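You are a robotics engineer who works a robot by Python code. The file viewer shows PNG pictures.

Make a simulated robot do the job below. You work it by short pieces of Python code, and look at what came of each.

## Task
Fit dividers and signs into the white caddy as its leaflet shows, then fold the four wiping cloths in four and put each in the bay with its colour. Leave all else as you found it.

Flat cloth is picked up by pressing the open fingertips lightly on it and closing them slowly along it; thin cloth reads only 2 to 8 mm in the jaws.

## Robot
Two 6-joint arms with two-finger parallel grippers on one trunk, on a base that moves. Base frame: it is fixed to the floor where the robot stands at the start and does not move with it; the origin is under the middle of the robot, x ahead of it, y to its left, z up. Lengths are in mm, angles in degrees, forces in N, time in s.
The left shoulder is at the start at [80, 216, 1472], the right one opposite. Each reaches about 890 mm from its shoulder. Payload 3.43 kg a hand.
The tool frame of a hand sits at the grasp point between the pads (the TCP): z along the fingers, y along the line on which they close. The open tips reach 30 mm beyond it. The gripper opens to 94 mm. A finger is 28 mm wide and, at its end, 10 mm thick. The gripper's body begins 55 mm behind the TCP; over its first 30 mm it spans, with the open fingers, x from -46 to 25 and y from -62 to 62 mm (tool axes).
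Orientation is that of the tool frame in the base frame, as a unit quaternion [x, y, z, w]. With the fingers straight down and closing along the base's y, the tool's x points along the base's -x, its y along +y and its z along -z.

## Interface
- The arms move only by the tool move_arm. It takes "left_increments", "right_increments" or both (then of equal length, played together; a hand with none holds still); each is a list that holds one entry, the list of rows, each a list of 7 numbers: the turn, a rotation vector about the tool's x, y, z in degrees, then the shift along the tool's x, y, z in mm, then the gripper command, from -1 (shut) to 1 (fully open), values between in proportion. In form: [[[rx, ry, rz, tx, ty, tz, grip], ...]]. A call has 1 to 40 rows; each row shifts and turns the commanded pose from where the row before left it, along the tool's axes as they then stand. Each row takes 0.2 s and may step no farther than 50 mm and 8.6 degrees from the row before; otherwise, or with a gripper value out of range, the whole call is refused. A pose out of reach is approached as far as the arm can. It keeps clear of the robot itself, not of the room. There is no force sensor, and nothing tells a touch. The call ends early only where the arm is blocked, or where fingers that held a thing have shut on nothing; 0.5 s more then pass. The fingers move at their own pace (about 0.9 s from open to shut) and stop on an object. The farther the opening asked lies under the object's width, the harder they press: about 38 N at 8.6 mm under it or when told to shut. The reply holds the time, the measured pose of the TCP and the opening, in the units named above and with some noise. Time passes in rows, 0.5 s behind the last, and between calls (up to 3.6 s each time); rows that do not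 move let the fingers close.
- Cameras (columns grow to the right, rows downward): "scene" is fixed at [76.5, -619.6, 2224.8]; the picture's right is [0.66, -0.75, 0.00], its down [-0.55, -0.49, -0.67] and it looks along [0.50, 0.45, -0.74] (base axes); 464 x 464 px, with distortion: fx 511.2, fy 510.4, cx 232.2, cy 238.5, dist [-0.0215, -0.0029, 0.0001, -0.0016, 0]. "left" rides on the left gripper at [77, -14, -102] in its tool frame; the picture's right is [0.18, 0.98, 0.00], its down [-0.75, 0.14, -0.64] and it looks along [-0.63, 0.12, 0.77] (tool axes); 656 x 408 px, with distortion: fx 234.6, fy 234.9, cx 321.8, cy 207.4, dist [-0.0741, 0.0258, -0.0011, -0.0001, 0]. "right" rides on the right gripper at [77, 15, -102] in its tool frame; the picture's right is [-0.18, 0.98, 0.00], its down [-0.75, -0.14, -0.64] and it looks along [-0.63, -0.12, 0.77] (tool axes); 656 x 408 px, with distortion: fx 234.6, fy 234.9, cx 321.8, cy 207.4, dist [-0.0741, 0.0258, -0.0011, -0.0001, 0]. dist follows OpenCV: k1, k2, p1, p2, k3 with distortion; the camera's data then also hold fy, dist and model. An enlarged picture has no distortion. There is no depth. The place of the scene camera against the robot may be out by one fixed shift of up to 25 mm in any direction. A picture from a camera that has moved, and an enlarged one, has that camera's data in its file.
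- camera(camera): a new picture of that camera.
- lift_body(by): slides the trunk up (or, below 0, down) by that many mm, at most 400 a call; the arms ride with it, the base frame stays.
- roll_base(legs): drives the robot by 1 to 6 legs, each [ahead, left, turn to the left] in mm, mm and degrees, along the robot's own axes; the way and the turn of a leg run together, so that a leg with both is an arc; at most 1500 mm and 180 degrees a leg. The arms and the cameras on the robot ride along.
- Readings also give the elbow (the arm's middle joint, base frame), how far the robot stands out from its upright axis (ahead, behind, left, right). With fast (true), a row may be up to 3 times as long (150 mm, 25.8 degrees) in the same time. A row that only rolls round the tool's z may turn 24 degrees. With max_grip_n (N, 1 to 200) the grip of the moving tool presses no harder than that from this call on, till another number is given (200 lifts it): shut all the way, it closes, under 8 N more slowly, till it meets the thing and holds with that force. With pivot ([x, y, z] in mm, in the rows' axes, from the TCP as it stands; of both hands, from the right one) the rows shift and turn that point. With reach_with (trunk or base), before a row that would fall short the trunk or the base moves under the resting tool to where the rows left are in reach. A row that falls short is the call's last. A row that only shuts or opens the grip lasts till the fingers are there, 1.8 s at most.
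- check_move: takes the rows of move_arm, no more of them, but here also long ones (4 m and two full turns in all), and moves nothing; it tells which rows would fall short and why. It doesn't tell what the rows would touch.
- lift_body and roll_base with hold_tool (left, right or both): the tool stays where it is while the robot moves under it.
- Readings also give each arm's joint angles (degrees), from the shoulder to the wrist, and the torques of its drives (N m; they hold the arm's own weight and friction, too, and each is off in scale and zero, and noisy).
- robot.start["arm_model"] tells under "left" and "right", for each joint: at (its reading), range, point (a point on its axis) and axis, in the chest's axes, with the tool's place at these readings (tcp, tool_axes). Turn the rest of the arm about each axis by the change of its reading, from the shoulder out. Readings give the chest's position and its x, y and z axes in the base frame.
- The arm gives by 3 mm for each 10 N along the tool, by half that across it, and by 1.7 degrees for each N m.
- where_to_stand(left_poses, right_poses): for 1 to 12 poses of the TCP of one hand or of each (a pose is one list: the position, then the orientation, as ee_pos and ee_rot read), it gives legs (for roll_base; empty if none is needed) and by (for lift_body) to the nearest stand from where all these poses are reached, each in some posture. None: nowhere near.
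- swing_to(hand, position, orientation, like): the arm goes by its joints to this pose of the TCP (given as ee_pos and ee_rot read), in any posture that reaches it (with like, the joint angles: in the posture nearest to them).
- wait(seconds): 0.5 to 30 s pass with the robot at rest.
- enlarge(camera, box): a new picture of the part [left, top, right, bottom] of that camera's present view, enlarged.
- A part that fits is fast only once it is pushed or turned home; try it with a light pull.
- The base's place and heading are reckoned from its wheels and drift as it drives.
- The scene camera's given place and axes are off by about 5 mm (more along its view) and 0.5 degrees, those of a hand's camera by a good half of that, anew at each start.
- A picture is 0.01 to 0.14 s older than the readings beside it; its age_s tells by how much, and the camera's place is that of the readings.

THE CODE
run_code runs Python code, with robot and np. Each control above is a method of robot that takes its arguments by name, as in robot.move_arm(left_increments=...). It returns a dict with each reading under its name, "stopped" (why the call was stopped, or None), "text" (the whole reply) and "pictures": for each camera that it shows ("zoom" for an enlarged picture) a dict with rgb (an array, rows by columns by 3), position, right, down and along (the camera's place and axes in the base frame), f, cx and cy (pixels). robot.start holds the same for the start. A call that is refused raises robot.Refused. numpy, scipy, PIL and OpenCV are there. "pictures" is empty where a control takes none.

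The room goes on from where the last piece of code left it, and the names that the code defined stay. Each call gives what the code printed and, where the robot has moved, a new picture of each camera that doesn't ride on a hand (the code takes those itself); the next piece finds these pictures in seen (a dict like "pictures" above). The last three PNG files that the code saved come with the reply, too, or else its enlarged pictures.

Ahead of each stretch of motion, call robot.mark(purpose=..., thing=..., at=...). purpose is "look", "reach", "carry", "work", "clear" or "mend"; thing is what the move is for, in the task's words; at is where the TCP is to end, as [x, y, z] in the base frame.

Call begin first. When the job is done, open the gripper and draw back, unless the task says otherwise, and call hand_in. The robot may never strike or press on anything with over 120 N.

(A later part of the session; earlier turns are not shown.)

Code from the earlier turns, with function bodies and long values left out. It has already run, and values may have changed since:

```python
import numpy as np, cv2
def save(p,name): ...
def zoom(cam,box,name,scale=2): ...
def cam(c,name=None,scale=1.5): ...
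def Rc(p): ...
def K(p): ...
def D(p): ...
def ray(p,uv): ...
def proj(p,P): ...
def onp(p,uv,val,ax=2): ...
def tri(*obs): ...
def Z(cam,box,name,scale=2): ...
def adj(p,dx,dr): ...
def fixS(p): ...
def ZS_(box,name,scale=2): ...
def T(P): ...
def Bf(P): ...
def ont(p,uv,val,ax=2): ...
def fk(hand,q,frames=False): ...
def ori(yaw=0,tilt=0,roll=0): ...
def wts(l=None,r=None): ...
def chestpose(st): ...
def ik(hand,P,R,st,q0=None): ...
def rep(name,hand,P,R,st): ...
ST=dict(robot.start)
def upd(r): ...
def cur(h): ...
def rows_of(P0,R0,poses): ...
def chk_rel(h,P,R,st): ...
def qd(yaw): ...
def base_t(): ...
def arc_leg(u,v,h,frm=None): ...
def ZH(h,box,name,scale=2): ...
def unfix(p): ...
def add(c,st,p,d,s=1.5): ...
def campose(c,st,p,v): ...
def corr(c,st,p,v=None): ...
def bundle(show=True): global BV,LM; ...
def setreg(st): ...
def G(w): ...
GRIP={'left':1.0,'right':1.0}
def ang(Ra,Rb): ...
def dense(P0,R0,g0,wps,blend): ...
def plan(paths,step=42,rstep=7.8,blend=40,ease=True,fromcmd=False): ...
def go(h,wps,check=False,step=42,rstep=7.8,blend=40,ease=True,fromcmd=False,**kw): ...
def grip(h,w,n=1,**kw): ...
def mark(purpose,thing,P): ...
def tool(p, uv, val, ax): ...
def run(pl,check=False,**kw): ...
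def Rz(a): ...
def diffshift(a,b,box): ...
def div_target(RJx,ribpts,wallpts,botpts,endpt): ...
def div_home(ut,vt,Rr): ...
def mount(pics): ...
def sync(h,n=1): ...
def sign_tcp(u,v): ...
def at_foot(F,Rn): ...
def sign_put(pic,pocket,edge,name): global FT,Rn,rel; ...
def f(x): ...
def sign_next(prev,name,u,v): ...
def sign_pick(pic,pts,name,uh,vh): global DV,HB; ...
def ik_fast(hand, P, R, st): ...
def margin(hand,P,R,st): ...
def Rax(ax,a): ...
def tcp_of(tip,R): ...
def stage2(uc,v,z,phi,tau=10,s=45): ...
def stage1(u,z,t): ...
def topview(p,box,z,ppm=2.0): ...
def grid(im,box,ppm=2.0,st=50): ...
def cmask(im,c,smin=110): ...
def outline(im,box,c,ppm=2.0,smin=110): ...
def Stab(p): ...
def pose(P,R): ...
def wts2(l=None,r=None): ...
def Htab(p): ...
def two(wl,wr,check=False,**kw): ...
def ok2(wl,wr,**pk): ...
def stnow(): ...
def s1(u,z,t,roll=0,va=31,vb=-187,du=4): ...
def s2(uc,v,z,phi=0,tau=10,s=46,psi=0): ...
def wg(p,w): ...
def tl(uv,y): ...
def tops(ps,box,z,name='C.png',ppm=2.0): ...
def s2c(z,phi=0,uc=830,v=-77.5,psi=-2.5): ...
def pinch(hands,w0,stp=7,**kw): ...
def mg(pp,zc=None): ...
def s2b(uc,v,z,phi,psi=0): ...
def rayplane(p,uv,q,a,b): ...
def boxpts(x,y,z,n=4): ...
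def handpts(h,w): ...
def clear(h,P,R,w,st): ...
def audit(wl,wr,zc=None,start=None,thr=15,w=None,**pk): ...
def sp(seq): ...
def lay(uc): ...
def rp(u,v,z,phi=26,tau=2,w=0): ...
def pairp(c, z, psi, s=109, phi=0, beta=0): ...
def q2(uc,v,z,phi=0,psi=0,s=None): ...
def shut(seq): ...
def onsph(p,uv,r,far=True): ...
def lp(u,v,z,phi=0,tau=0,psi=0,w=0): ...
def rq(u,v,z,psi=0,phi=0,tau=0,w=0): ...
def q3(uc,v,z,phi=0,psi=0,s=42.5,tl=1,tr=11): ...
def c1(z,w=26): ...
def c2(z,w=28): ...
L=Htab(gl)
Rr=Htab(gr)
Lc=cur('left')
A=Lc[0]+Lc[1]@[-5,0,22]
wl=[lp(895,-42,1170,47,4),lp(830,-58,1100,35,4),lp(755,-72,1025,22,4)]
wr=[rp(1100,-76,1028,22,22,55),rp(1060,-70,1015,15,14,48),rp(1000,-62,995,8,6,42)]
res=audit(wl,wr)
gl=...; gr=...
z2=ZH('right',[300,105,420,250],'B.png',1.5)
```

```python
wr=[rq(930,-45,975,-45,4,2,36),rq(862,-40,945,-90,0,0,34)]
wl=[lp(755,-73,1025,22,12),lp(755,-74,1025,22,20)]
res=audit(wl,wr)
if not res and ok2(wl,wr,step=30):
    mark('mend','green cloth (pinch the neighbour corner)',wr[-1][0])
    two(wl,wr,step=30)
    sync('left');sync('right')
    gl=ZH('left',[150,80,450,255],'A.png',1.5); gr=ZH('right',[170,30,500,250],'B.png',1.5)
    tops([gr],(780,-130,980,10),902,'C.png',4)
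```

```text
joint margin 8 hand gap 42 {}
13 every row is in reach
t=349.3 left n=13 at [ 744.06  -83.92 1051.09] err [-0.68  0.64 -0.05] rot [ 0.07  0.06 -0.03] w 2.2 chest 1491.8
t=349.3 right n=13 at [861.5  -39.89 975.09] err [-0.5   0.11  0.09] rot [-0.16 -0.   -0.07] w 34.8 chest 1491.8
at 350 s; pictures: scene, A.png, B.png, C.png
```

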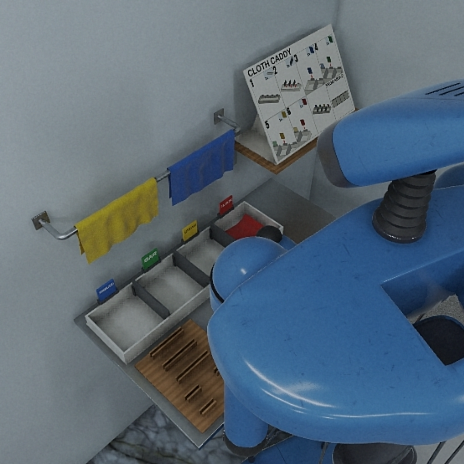

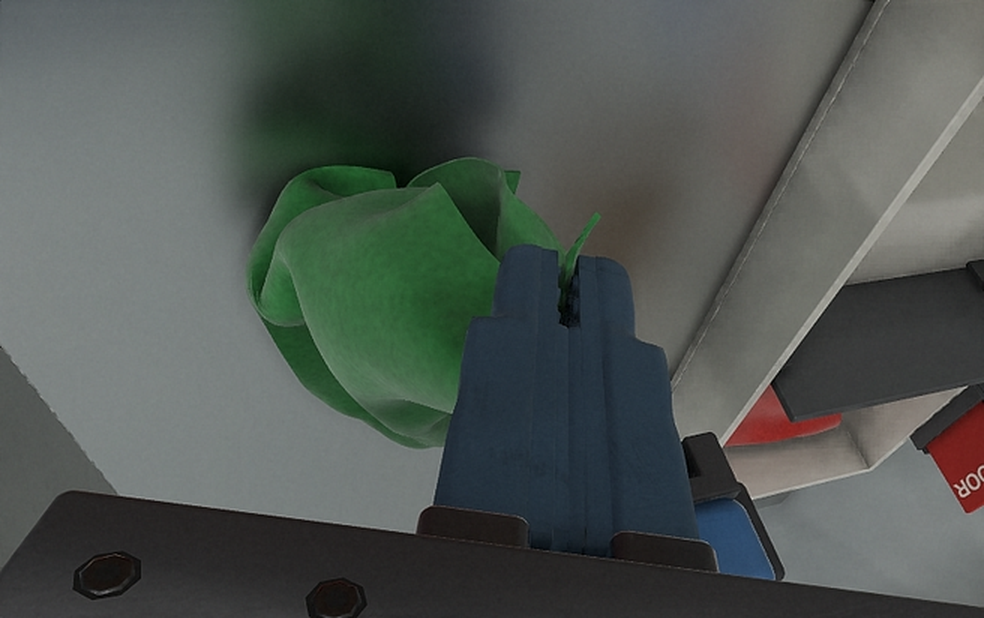

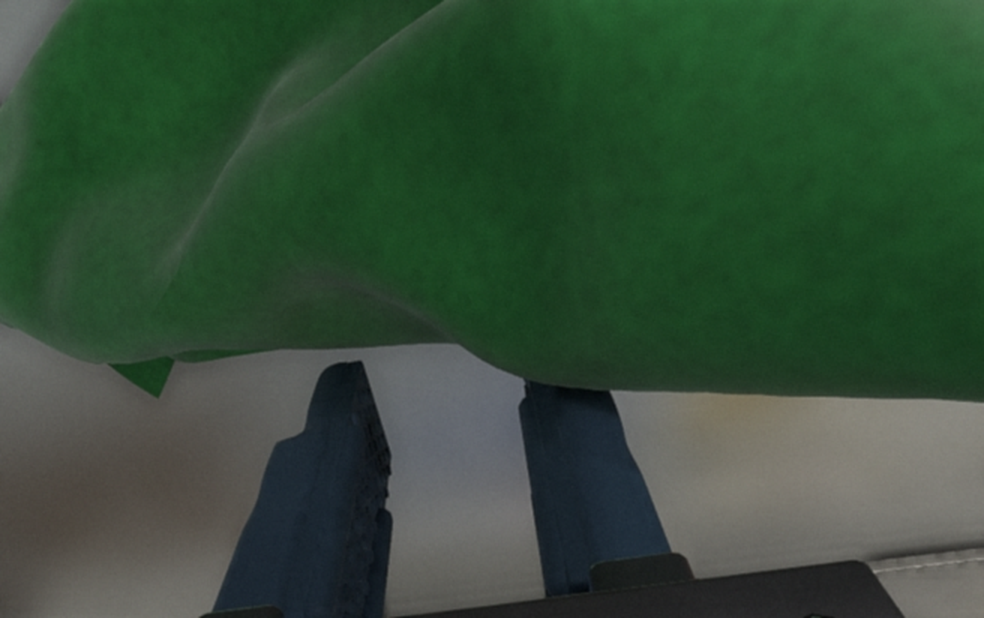

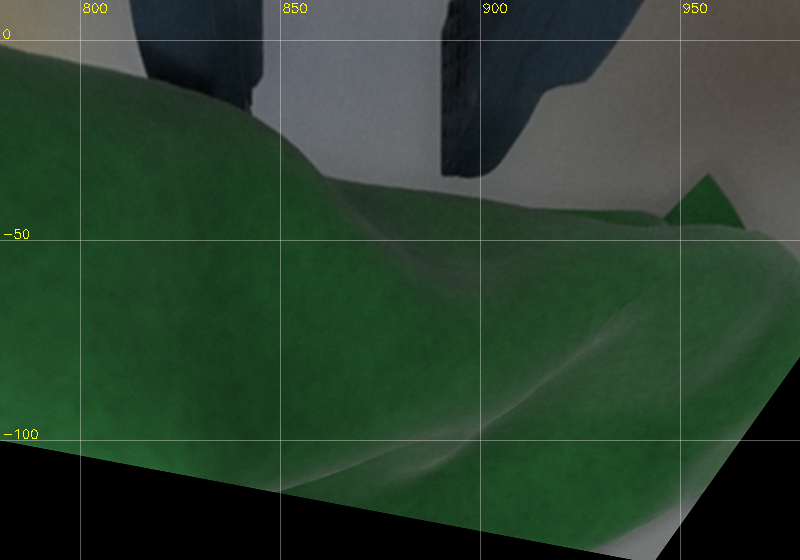

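```python
print(onp(Htab(gl),(520,172),902))
go('right',[rq(860,-35,925,-90,0,0,34),rq(860,-37,910,-90,0,0,34),rq(860,-42,905,-90,0,0,34)],step=14,blend=6)
go('right',[rq(860,-42,899,-90,0,0,34)],step=6,fromcmd=True)
sync('right'); print(cur('right')[0])
gl=ZH('left',[230,100,400,220],'A.png',1.5); gr=ZH('right',[170,30,500,250],'B.png',1.5)
```

```text
[827.9 -37.2 902. ]
t=351.0 right n=5 at [860.08 -41.46 935.79] err [0.08 0.54 0.79] rot [0.57 0.1  0.01] w 34.8 chest 1491.8
t=352.2 right n=2 at [860.26 -41.05 931.79] err [0.26 0.95 2.79] rot [0.73 0.1  0.01] w 34.0 chest 1491.8
[859.9 -41.3 931.8]
at 352 s; pictures: scene, A.png, B.png
```

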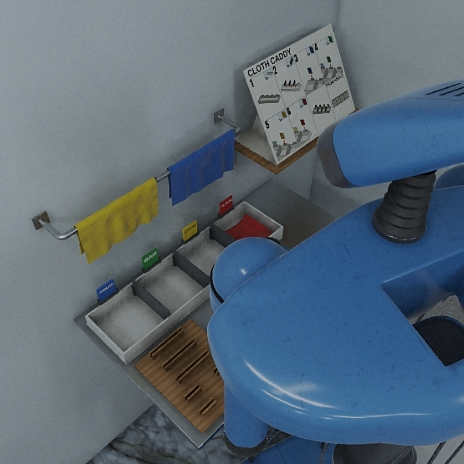

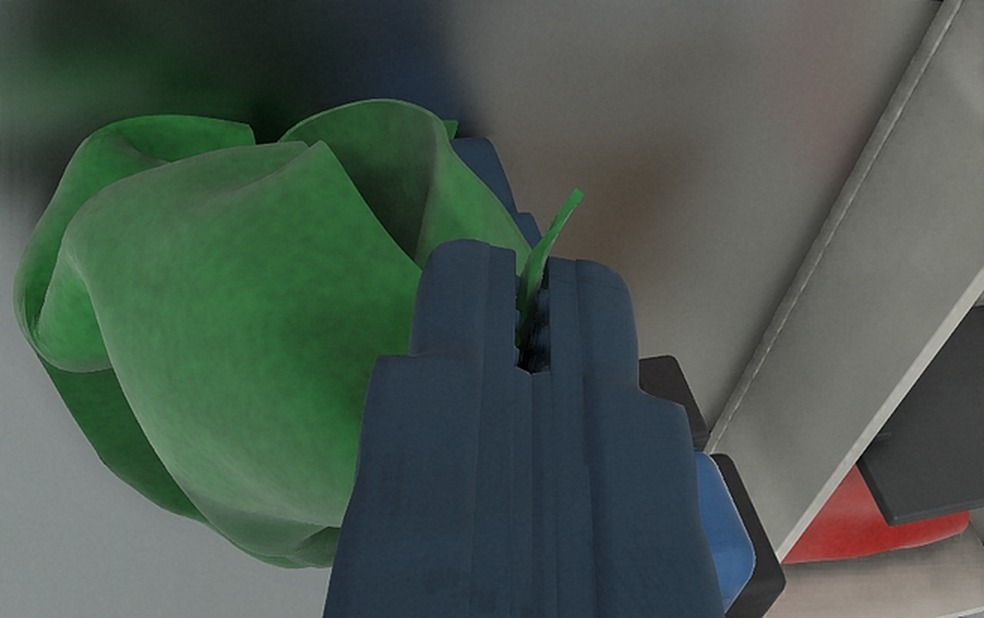

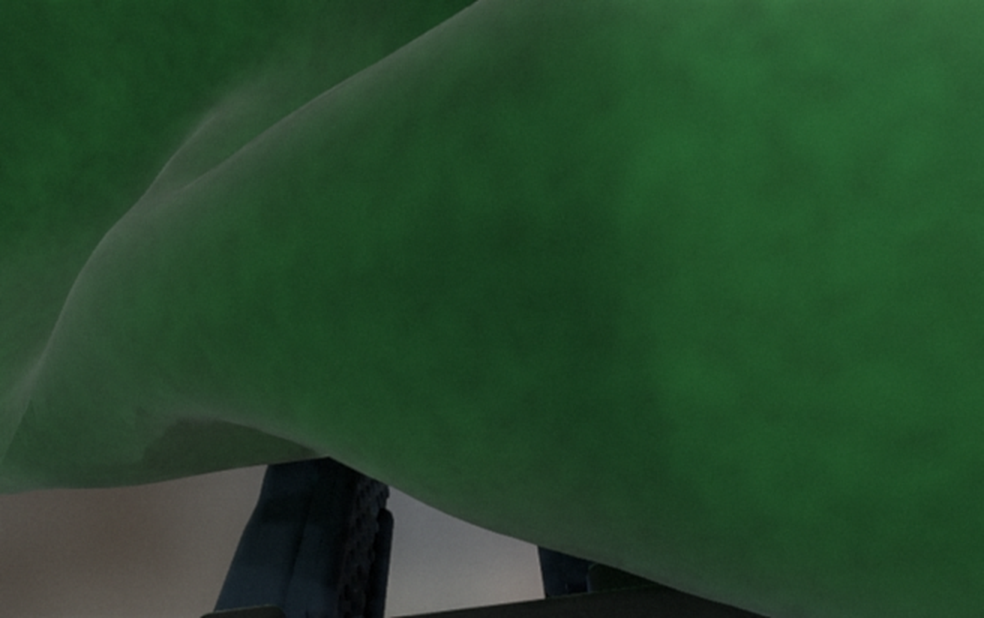

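```python
pinch(['right'],34,stp=6.5,max_grip_n=25)
gl=ZH('left',[230,100,400,220],'A.png',1.5); gr=ZH('right',[170,30,500,250],'B.png',1.5)
```

```text
t=360.2 right w 2.2 [860.  -40.6 931.9] None
at 360 s; pictures: scene, A.png, B.png
```

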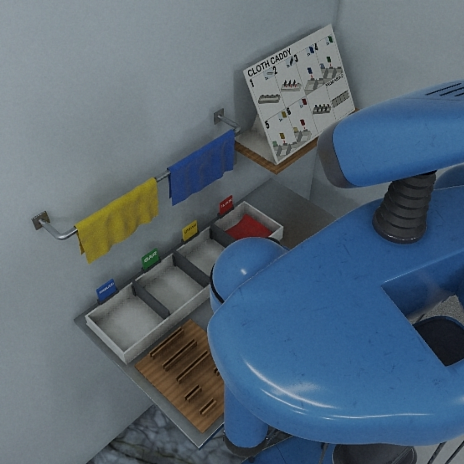

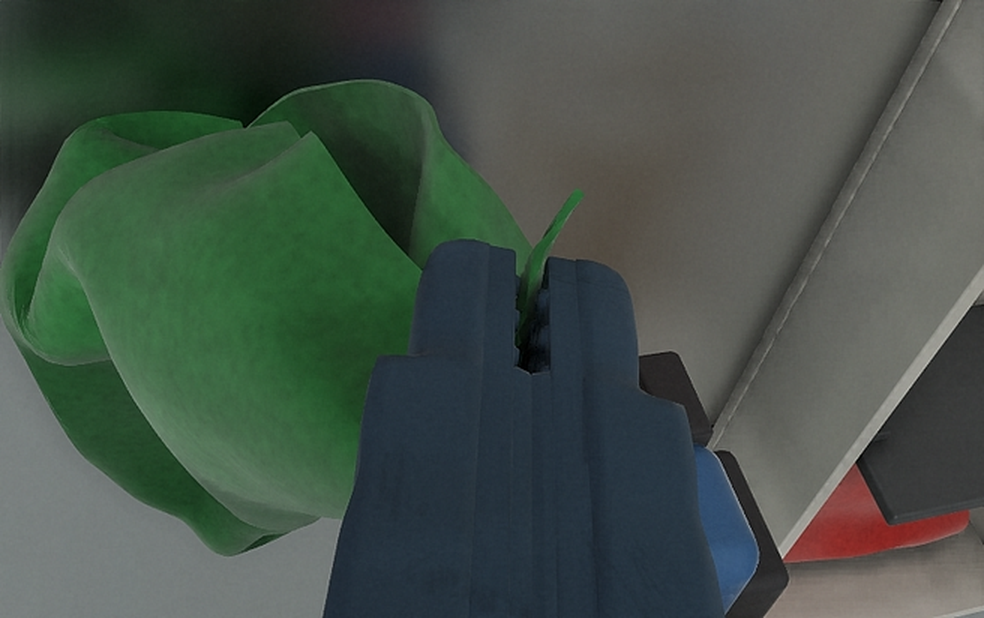

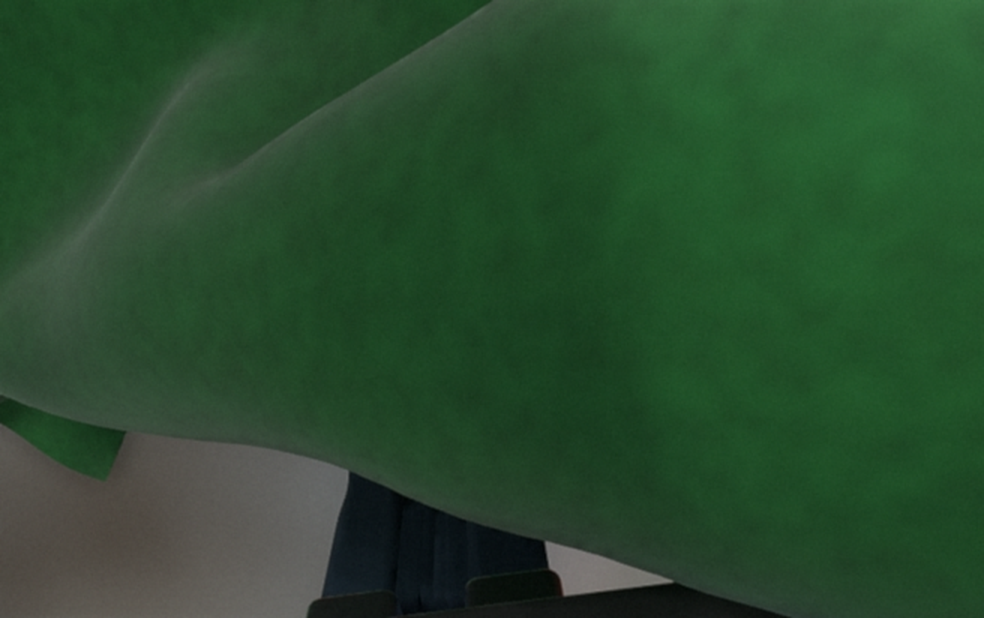

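```python
def rr(u,v,z,yaw,phi=0,w=0):
    R=Rax([1,0,0],phi)@ori(yaw,0); return (tcp_of([u,v,z],R),R,G(w))
wl=[lp(753,-70,1035,24,18),lp(760,-40,1085,34,12,10),lp(785,10,1140,42,8,20),lp(800,38,1180,48,6,25)]
wr=[rr(875,-25,935,-5,3),rr(940,-10,1030,-25,20),rr(995,20,1125,-40,36),rr(1016,38,1180,-45,44)]
for a,b in zip(wl,wr): print(np.linalg.norm((a[0]+30*a[1][:,2])-(b[0]+30*b[1][:,2])))
res=audit(wl,wr)
if all(k[1]=='table' for k in res) and ok2(wl,wr,step=26):
    mark('mend','green cloth (hang it out flat)',wr[-1][0])
    two(wl,wr,step=26)
    sync('left');sync('right')
    gl=ZH('left',[0,0,656,408],'A.png',1.5); gr=ZH('right',[0,0,656,408],'B.png',1.5); zs=ZS_([200,170,330,300],'C.png',2)
```

```text
164.03962935827428
190.59118552545917
210.77238908357992
216.0
joint margin 5 hand gap 40 {('right', 'table'): (2, 0.0)}
14 every row is in reach
t=363.5 left n=14 at [ 806.64   16.91 1200.09] err [0.11 0.33 0.13] rot [ 0.17 -0.24 -0.39] w 2.2 chest 1491.8
t=363.5 right n=14 at [1016.71   17.35 1198.59] err [ 0.71  0.19 -2.99] rot [-0.18  0.33  0.1 ] w 1.9 chest 1491.8
at 365 s; pictures: scene, A.png, B.png, C.png
```

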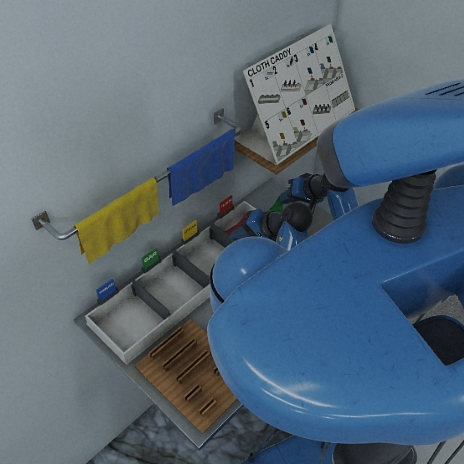

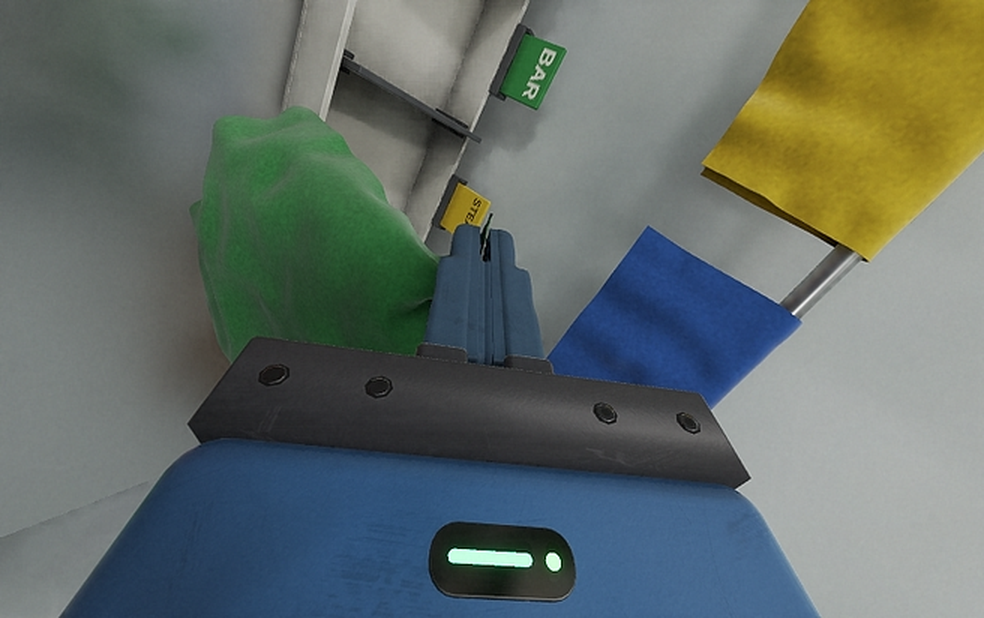

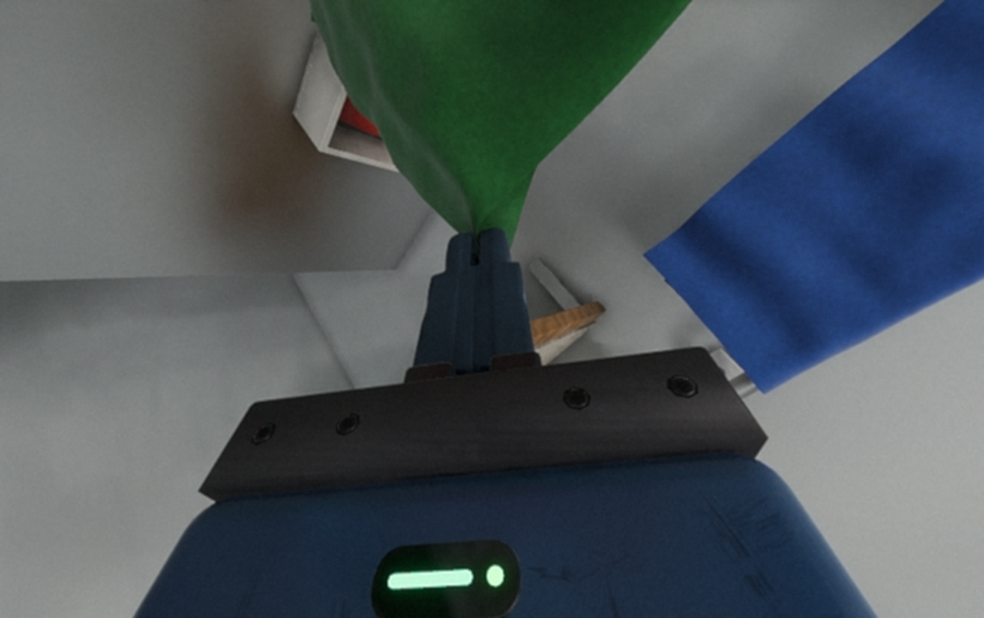

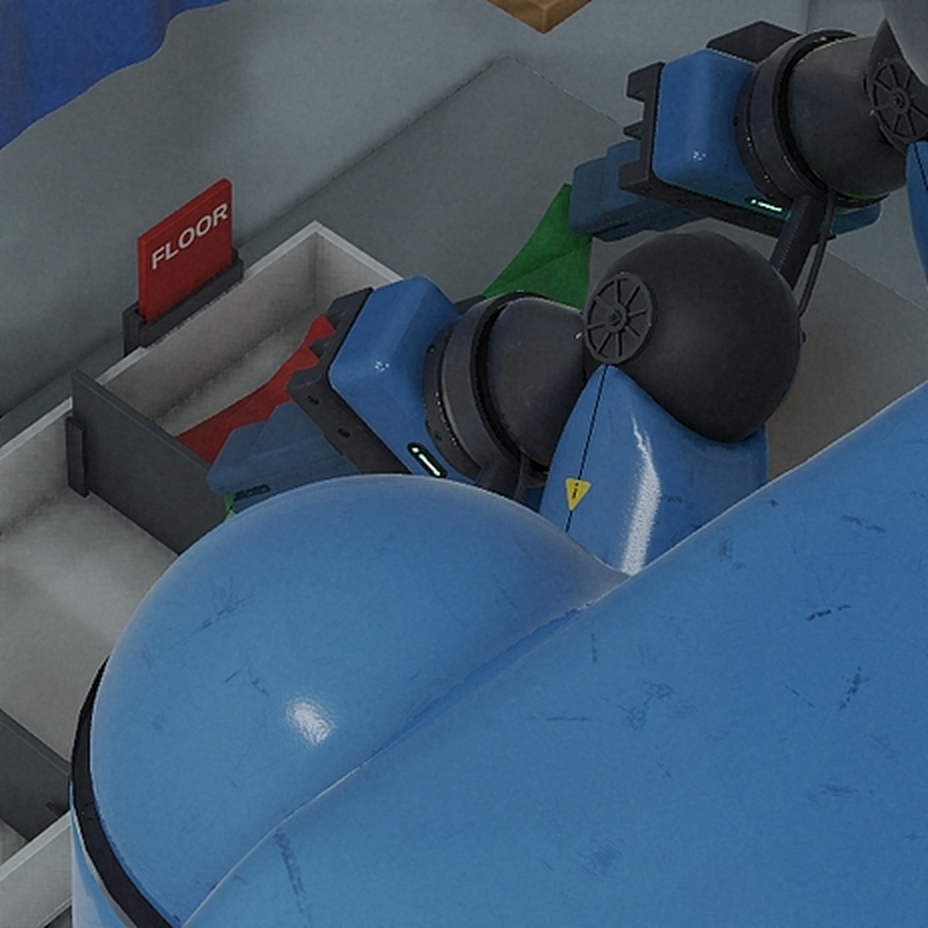

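```python
z1=ZH('left',[100,50,320,260],'A.png',1.5)
L=Htab(gl); print(L['position'])
for uv in [(218,120),(300,107),(255,120),(192,208),(210,310),(228,358)]:
    print(uv,[onp(L,uv,z) for z in (930,950,975)])
```

```text
[ 759.4  -90.9 1252.1]
(218, 120) [array([834.7,  31.1, 930. ]), array([830. ,  23.5, 950. ]), array([824.2,  14.1, 975. ])]
(300, 107) [array([804.6,  86. , 930. ]), array([801.8,  75. , 950. ]), array([798.3,  61.2, 975. ])]
(255, 120) [array([826.3,  54.9, 930. ]), array([822.2,  45.8, 950. ]), array([817. ,  34.5, 975. ])]
(192, 208) [array([907.5,  21.8, 930. ]), array([898.3,  14.8, 950. ]), array([886.8,   6.1, 975. ])]
(210, 310) [array([1013.9,   45. ,  930. ]), array([998.1,  36.6, 950. ]), array([978.3,  26. , 975. ])]
(228, 358) [array([1085.4,   69.5,  930. ]), array([1065.2,   59.5,  950. ]), array([1039.9,   47.1,  975. ])]
at 365 s; pictures: A.png
```

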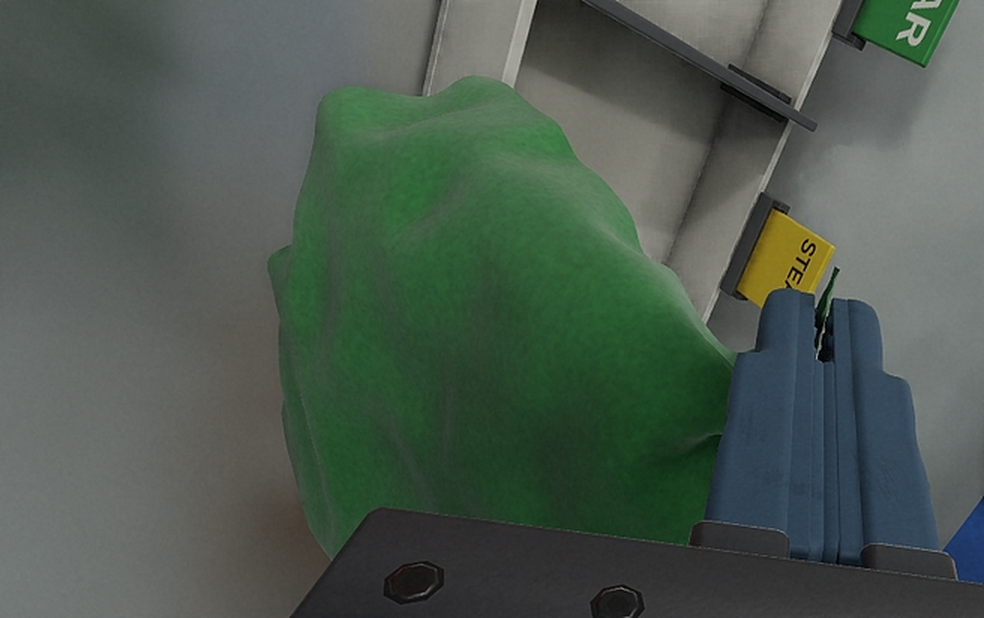

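```python
wl=[lp(797,24,1150,44,6,18),lp(796,18,1118,40,6,12),lp(796,-40,1062,30,5,6),lp(796,-120,985,16,3,0),lp(796,-192,912,4,0,0)]
wr=[rr(1019,24,1150,-48,40),rr(1020,18,1118,-52,36),rr(1020,-40,1062,-58,26),rr(1020,-120,985,-65,12),rr(1020,-192,912,-70,0)]
res=audit(wl,wr)
if all(k[1]=='table' for k in res) and ok2(wl,wr,step=20):
    mark('mend','green cloth (lay it flat)',wr[-1][0])
    two(wl,wr,step=20,blend=20)
    sync('left');sync('right')
    gl=ZH('left',[0,0,656,408],'A.png',1.5); gr=ZH('right',[0,0,656,408],'B.png',1.5)
    tops([gl,gr],(740,-240,1080,100),902,'C.png',1.8)
```

```text
joint margin 5 hand gap 55 {('left', 'table'): (11, 5.0), ('right', 'table'): (12, 5.0)}
19 every row is in reach
t=369.8 left n=19 at [ 796.59 -195.42  941.99] err [ 0.59 -1.32  0.07] rot [-0.33  0.09  0.26] w 2.2 chest 1491.8
t=369.8 right n=19 at [1020.83 -190.32  941.59] err [ 0.83  1.68 -0.41] rot [ 0.16 -0.2   0.15] w 1.9 chest 1491.8
at 370 s; pictures: scene, A.png, B.png, C.png
```

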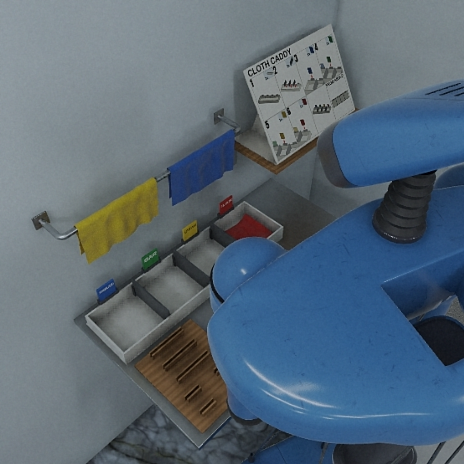

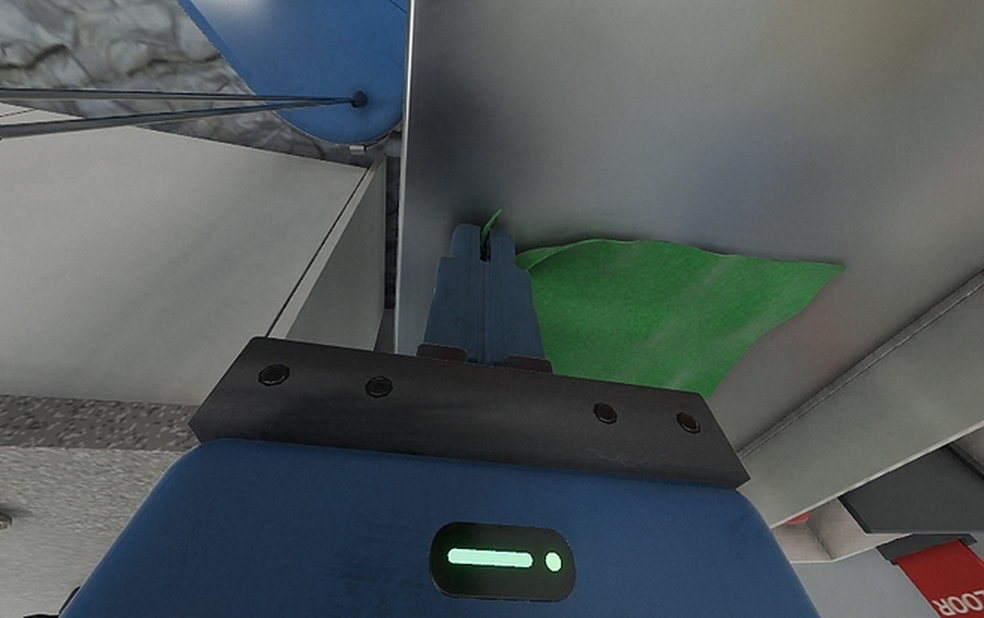

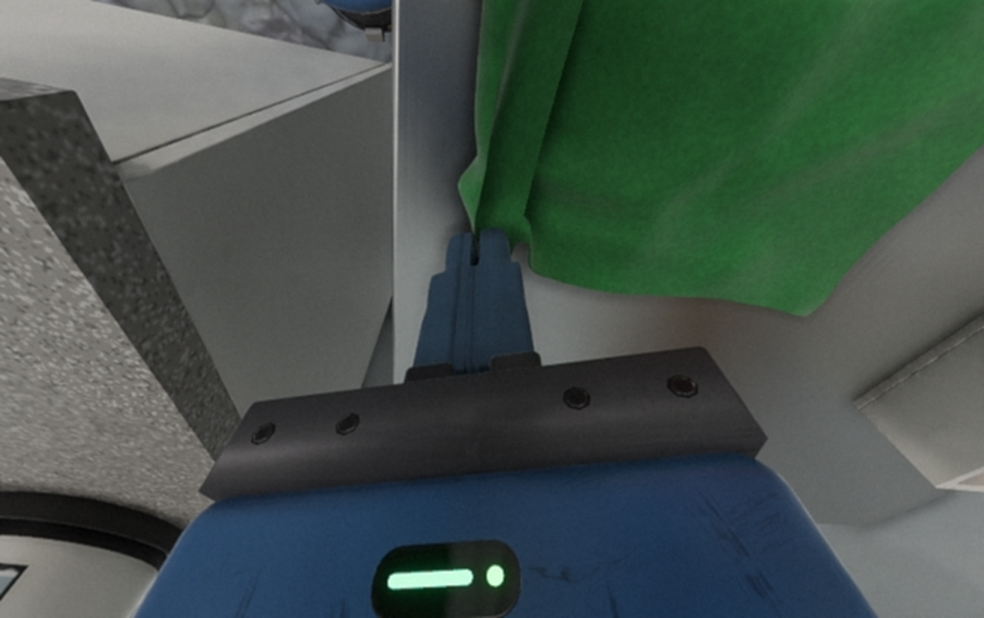

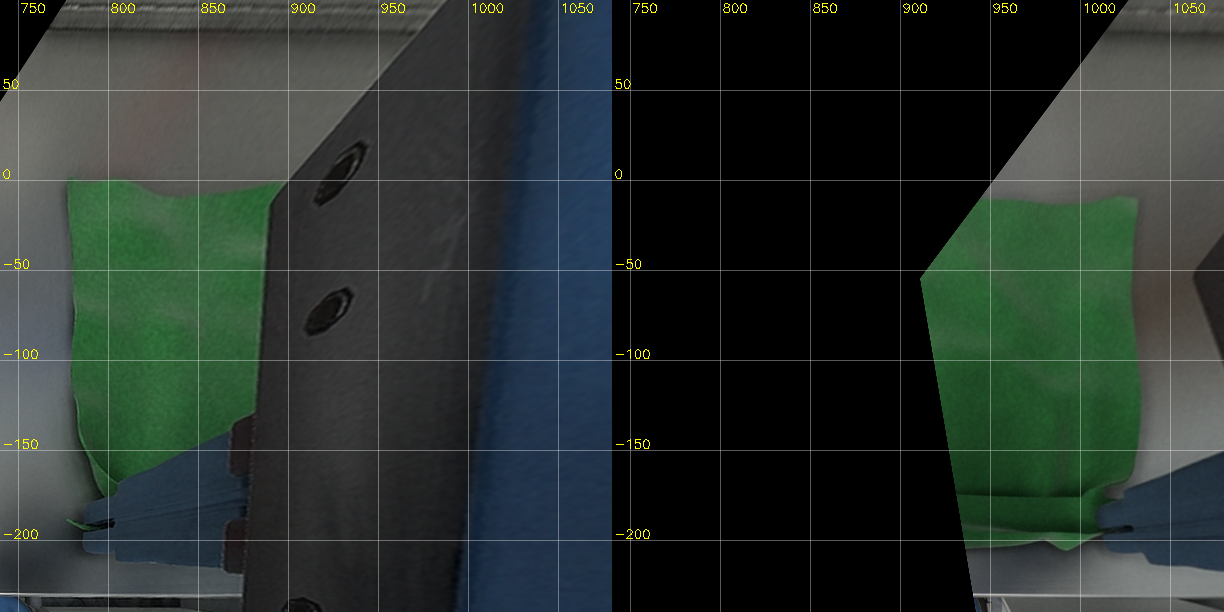

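```python
wl=[lp(796,-190,950,4,0,0,26),lp(797,-165,962,3,0,0,36),lp(799,-136,958,2,0,0,42)]
wr=[rr(1020,-190,952,-68,0,26),rr(1022,-165,968,10,2,36),rr(1012,-141,958,89,2,42)]
res=audit(wl,wr)
if all(k[1]=='table' for k in res) and ok2(wl,wr,step=34,rstep=8.4):
    mark('reach','green cloth',wr[-1][0])
    grip(['left','right'],26)
    two(wl,wr,step=34,rstep=8.4)
    sync('left');sync('right')
    gl=ZH('left',[0,0,656,408],'A.png',1.5); gr=ZH('right',[0,0,656,408],'B.png',1.5)
    tops([gl,gr],(740,-290,1080,50),901.5,'C.png',1.8)
```

```text
joint margin 7 hand gap 67 {('left', 'table'): (11, 0.0), ('right', 'table'): (12, 0.0)}
21 every row is in reach
t=370.5 left w 26.3 [ 796.5 -195.4  941.6] None
t=370.5 right w 25.9 [1021.  -190.3  942. ] None
t=375.1 left n=21 at [ 799.22 -136.9   988.49] err [0.22 0.15 0.51] rot [ 0.3  -0.05 -0.08] w 40.3 chest 1491.8
t=375.1 right n=21 at [1011.94 -141.32  988.09] err [-0.06  0.73  0.11] rot [-0.05  0.03  0.  ] w 42.2 chest 1491.8
at 375 s; pictures: scene, A.png, B.png, C.png
```

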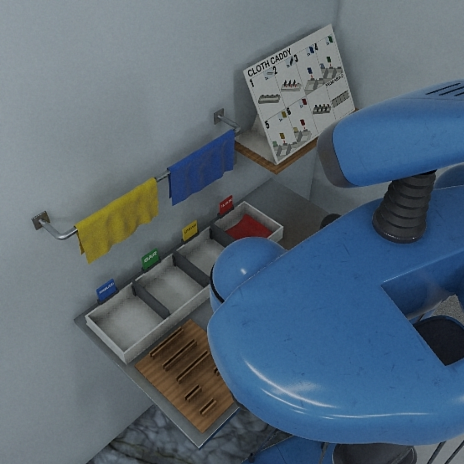

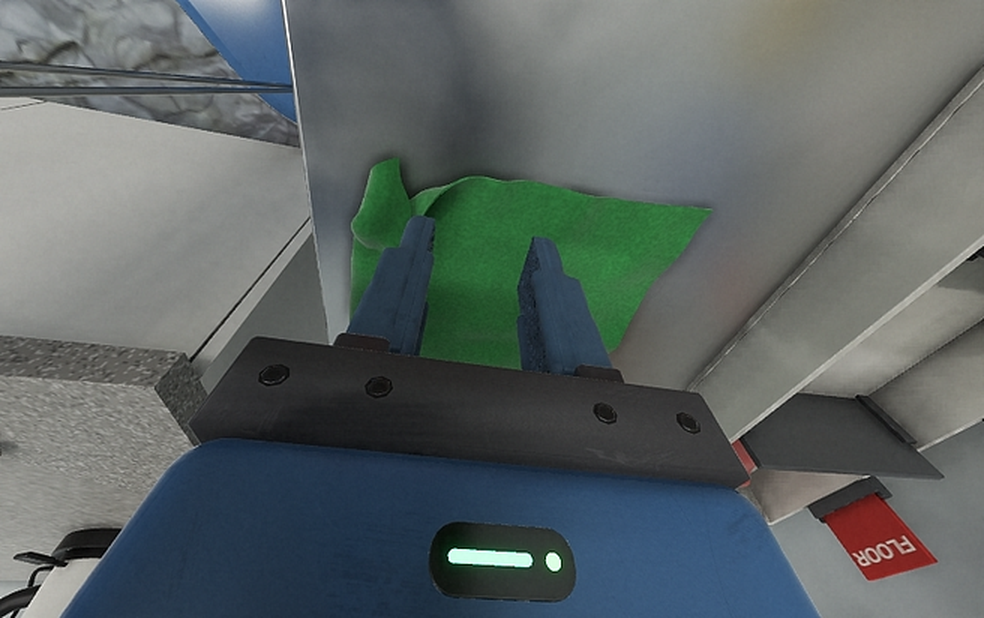

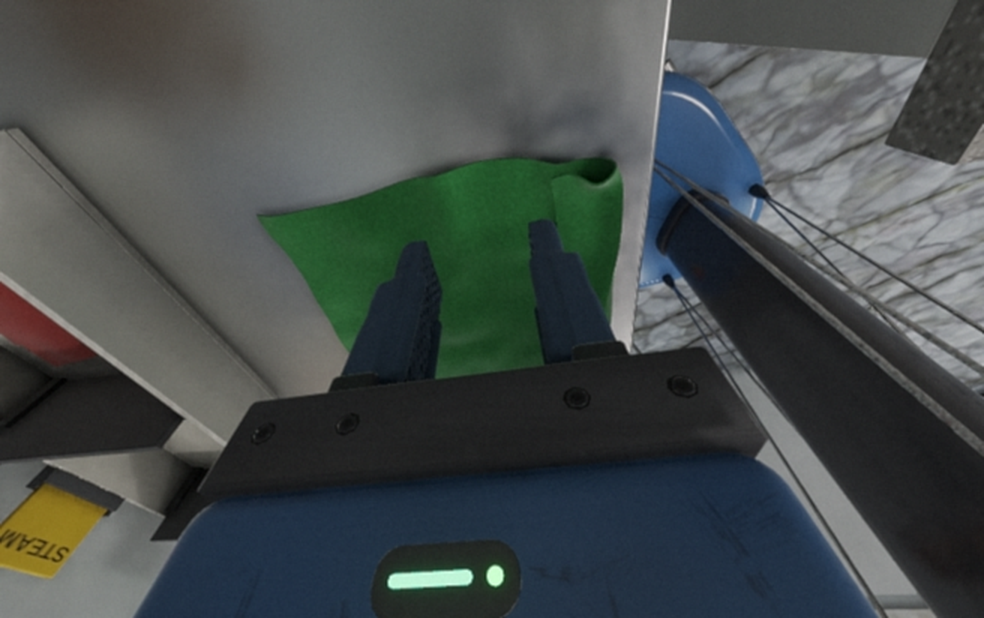

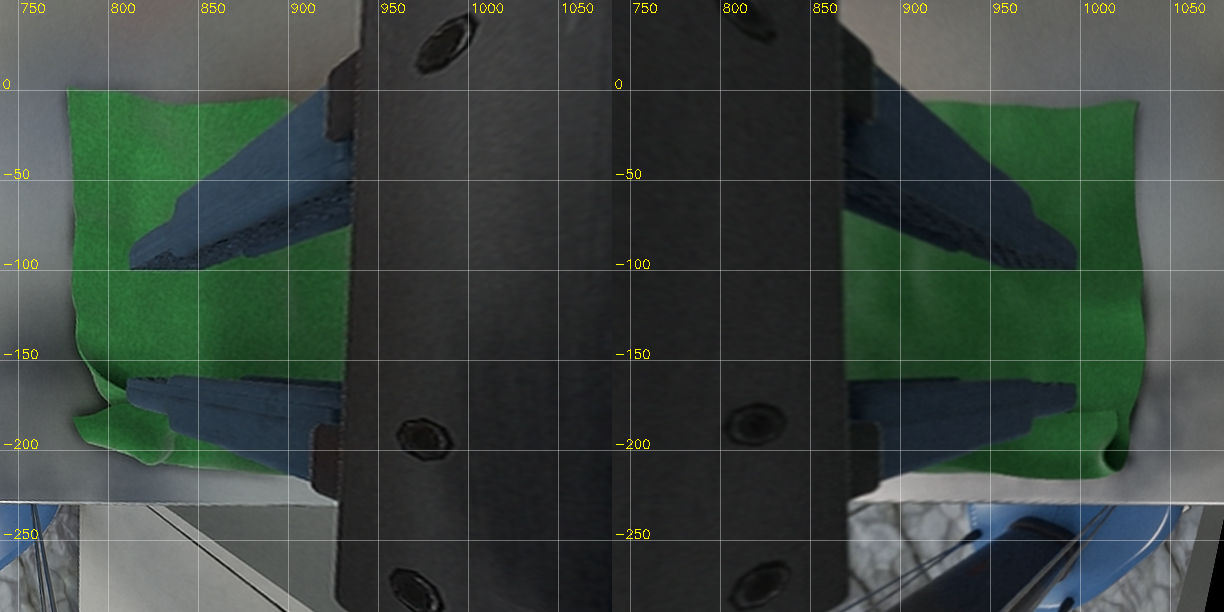

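```python
def gl_(z): return lp(815,-137,z,0,0,-1.7,34)
def gr_(z): return rq(1012,-143.3,z,-1.7,0,0,34)
mark('reach','green cloth',gr_(899)[0])
two([gl_(935),gl_(909)],[gr_(935),gr_(909)],step=30)
two([gl_(899)],[gr_(899)],step=5.5,fromcmd=True)
sync('left');sync('right'); print(cur('left')[0],cur('right')[0])
z1=ZH('left',[190,70,450,250],'A.png',1.5); z2=ZH('right',[190,70,450,250],'B.png',1.5)
```

```text
t=376.5 left n=3 at [ 814.85 -137.07  938.99] err [-0.15 -0.07 -0.01] rot [-0.11 -0.23  0.24] w 34.4 chest 1491.8
t=376.5 right n=3 at [1013.38 -143.95  938.89] err [ 1.38 -0.65 -0.11] rot [ 0.   -0.11 -0.22] w 32.9 chest 1491.8
t=377.5 left n=3 at [ 814.85 -137.17  931.99] err [-0.15 -0.17  2.99] rot [-0.11 -0.23  0.24] w 34.0 chest 1492.0
t=377.5 right n=3 at [1013.46 -143.54  931.59] err [ 1.46 -0.24  2.59] rot [ 0.12 -0.23 -0.22] w 32.9 chest 1492.0
[ 814.9 -137.1  931.7] [1012.6 -143.6  931.7]
at 378 s; pictures: scene, A.png, B.png
```

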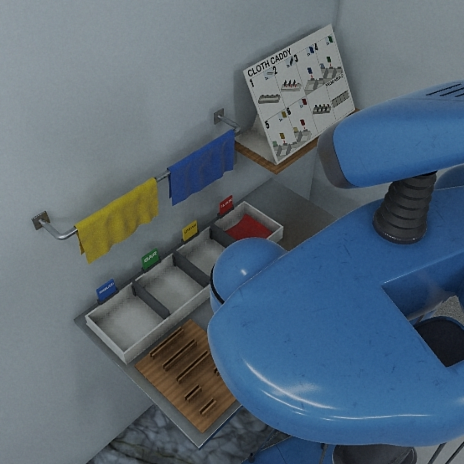

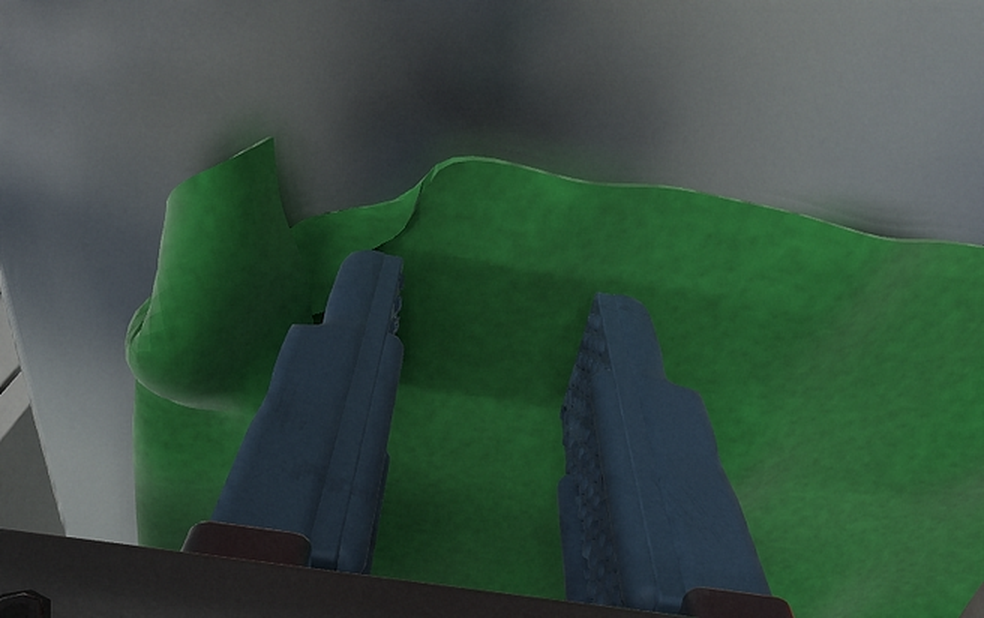

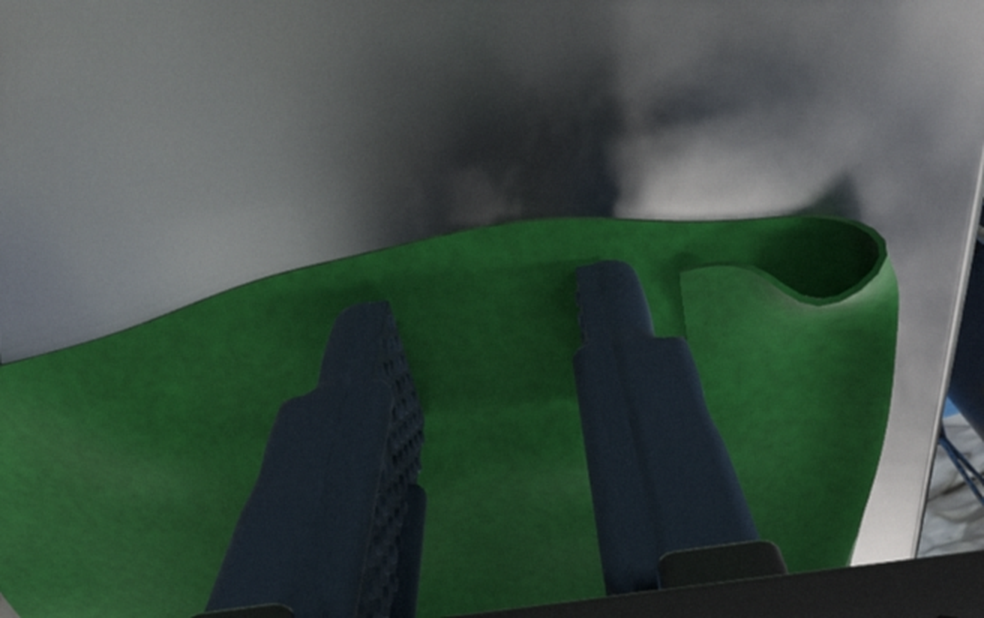

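```python
def pinch(hands,w0,stp=6.5,**kw):
    ws=list(np.arange(w0-stp,7,-stp))+[0]
    rows=[[0,0,0,0,0,0.2*(-1)**i,G(w)] for i,w in enumerate(ws)]+[[0,0,0,0,0,0,-1]]
    r=upd(robot.move_arm(**{h+'_increments':[rows] for h in hands},**kw))
    for h in hands: GRIP[h]=-1.0; print(f"t={ST['clock']}",h,'w',ST[h+'_width'],cur(h)[0],r['stopped'])
    return r
mark('work','green cloth (first fold)',gr_(899)[0])
pinch(['left','right'],34,max_grip_n=25)
z1=ZH('left',[150,70,500,250],'A.png',1.5); z2=ZH('right',[150,70,500,250],'B.png',1.5)
```

```text
t=391.1 left w 2.2 [ 814.9 -137.7  932. ] None
t=391.1 right w 2.2 [1013.3 -143.1  931.6] None
at 391 s; pictures: scene, A.png, B.png
```

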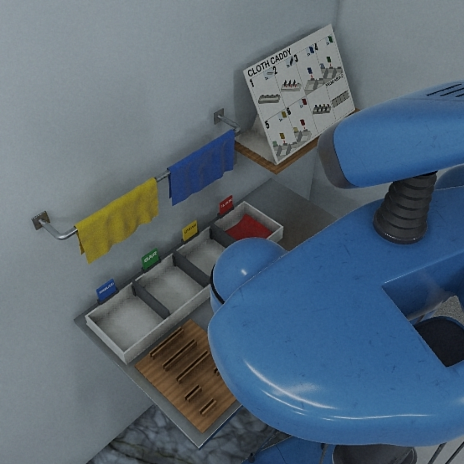

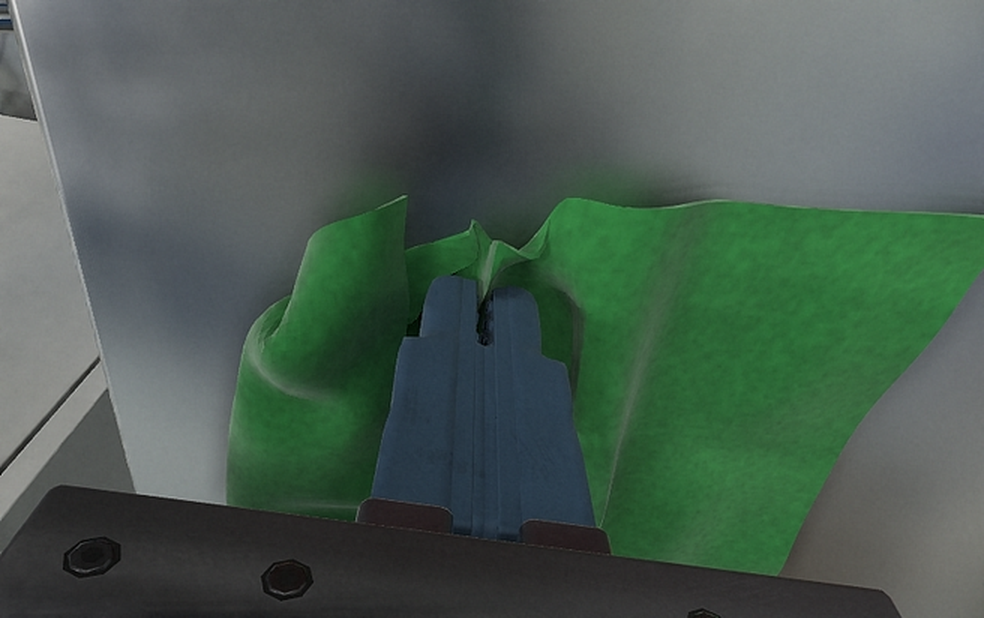

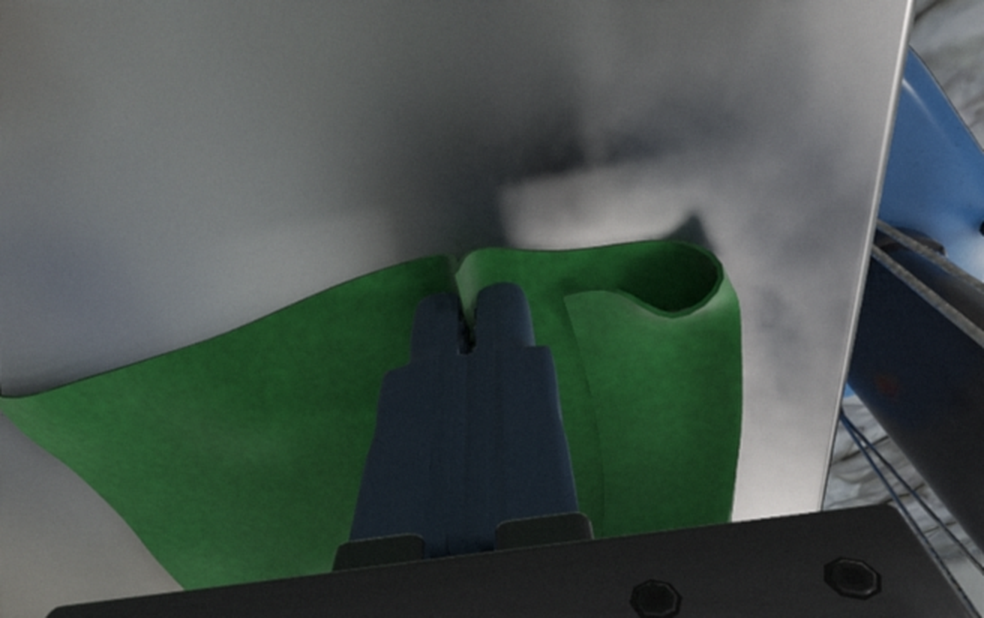

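```python
seq=[pairp((914,-138),945,-1.7,99,phi=2),pairp((905,-115),1020,-8,99.5,phi=12,beta=2),pairp((880,-85),1052,-36,100,phi=12,beta=9),pairp((820,-78),1052,-66,100,phi=6,beta=12),pairp((745,-84),1042,-91,100,beta=13)]
wl,wr=shut(seq)
res=audit(wl,wr)
if all(k[1]=='table' for k in res) and ok2(wl,wr,step=26,rstep=6):
    mark('work','green cloth (first fold)',seq[-1][1][0])
    two(wl,wr,step=26,rstep=6)
    gl=ZH('left',[170,40,470,240],'A.png',1.5); gr=ZH('right',[170,40,470,240],'B.png',1.5)
```

```text
joint margin 3 hand gap 19 {('left', 'table'): (2, 0.0), ('right', 'table'): (1, 0.0)}
20 every row is in reach
t=395.5 left n=20 at [ 746.54    9.64 1068.89] err [-0.2   0.4  -2.34] rot [-0.09  0.12  0.2 ] w 1.9 chest 1491.8
t=395.5 right n=20 at [ 743.65 -190.39 1069.79] err [ 0.4   0.34 -1.44] rot [-0.33  0.37  0.14] w 2.2 chest 1491.8
at 396 s; pictures: scene, A.png, B.png
```

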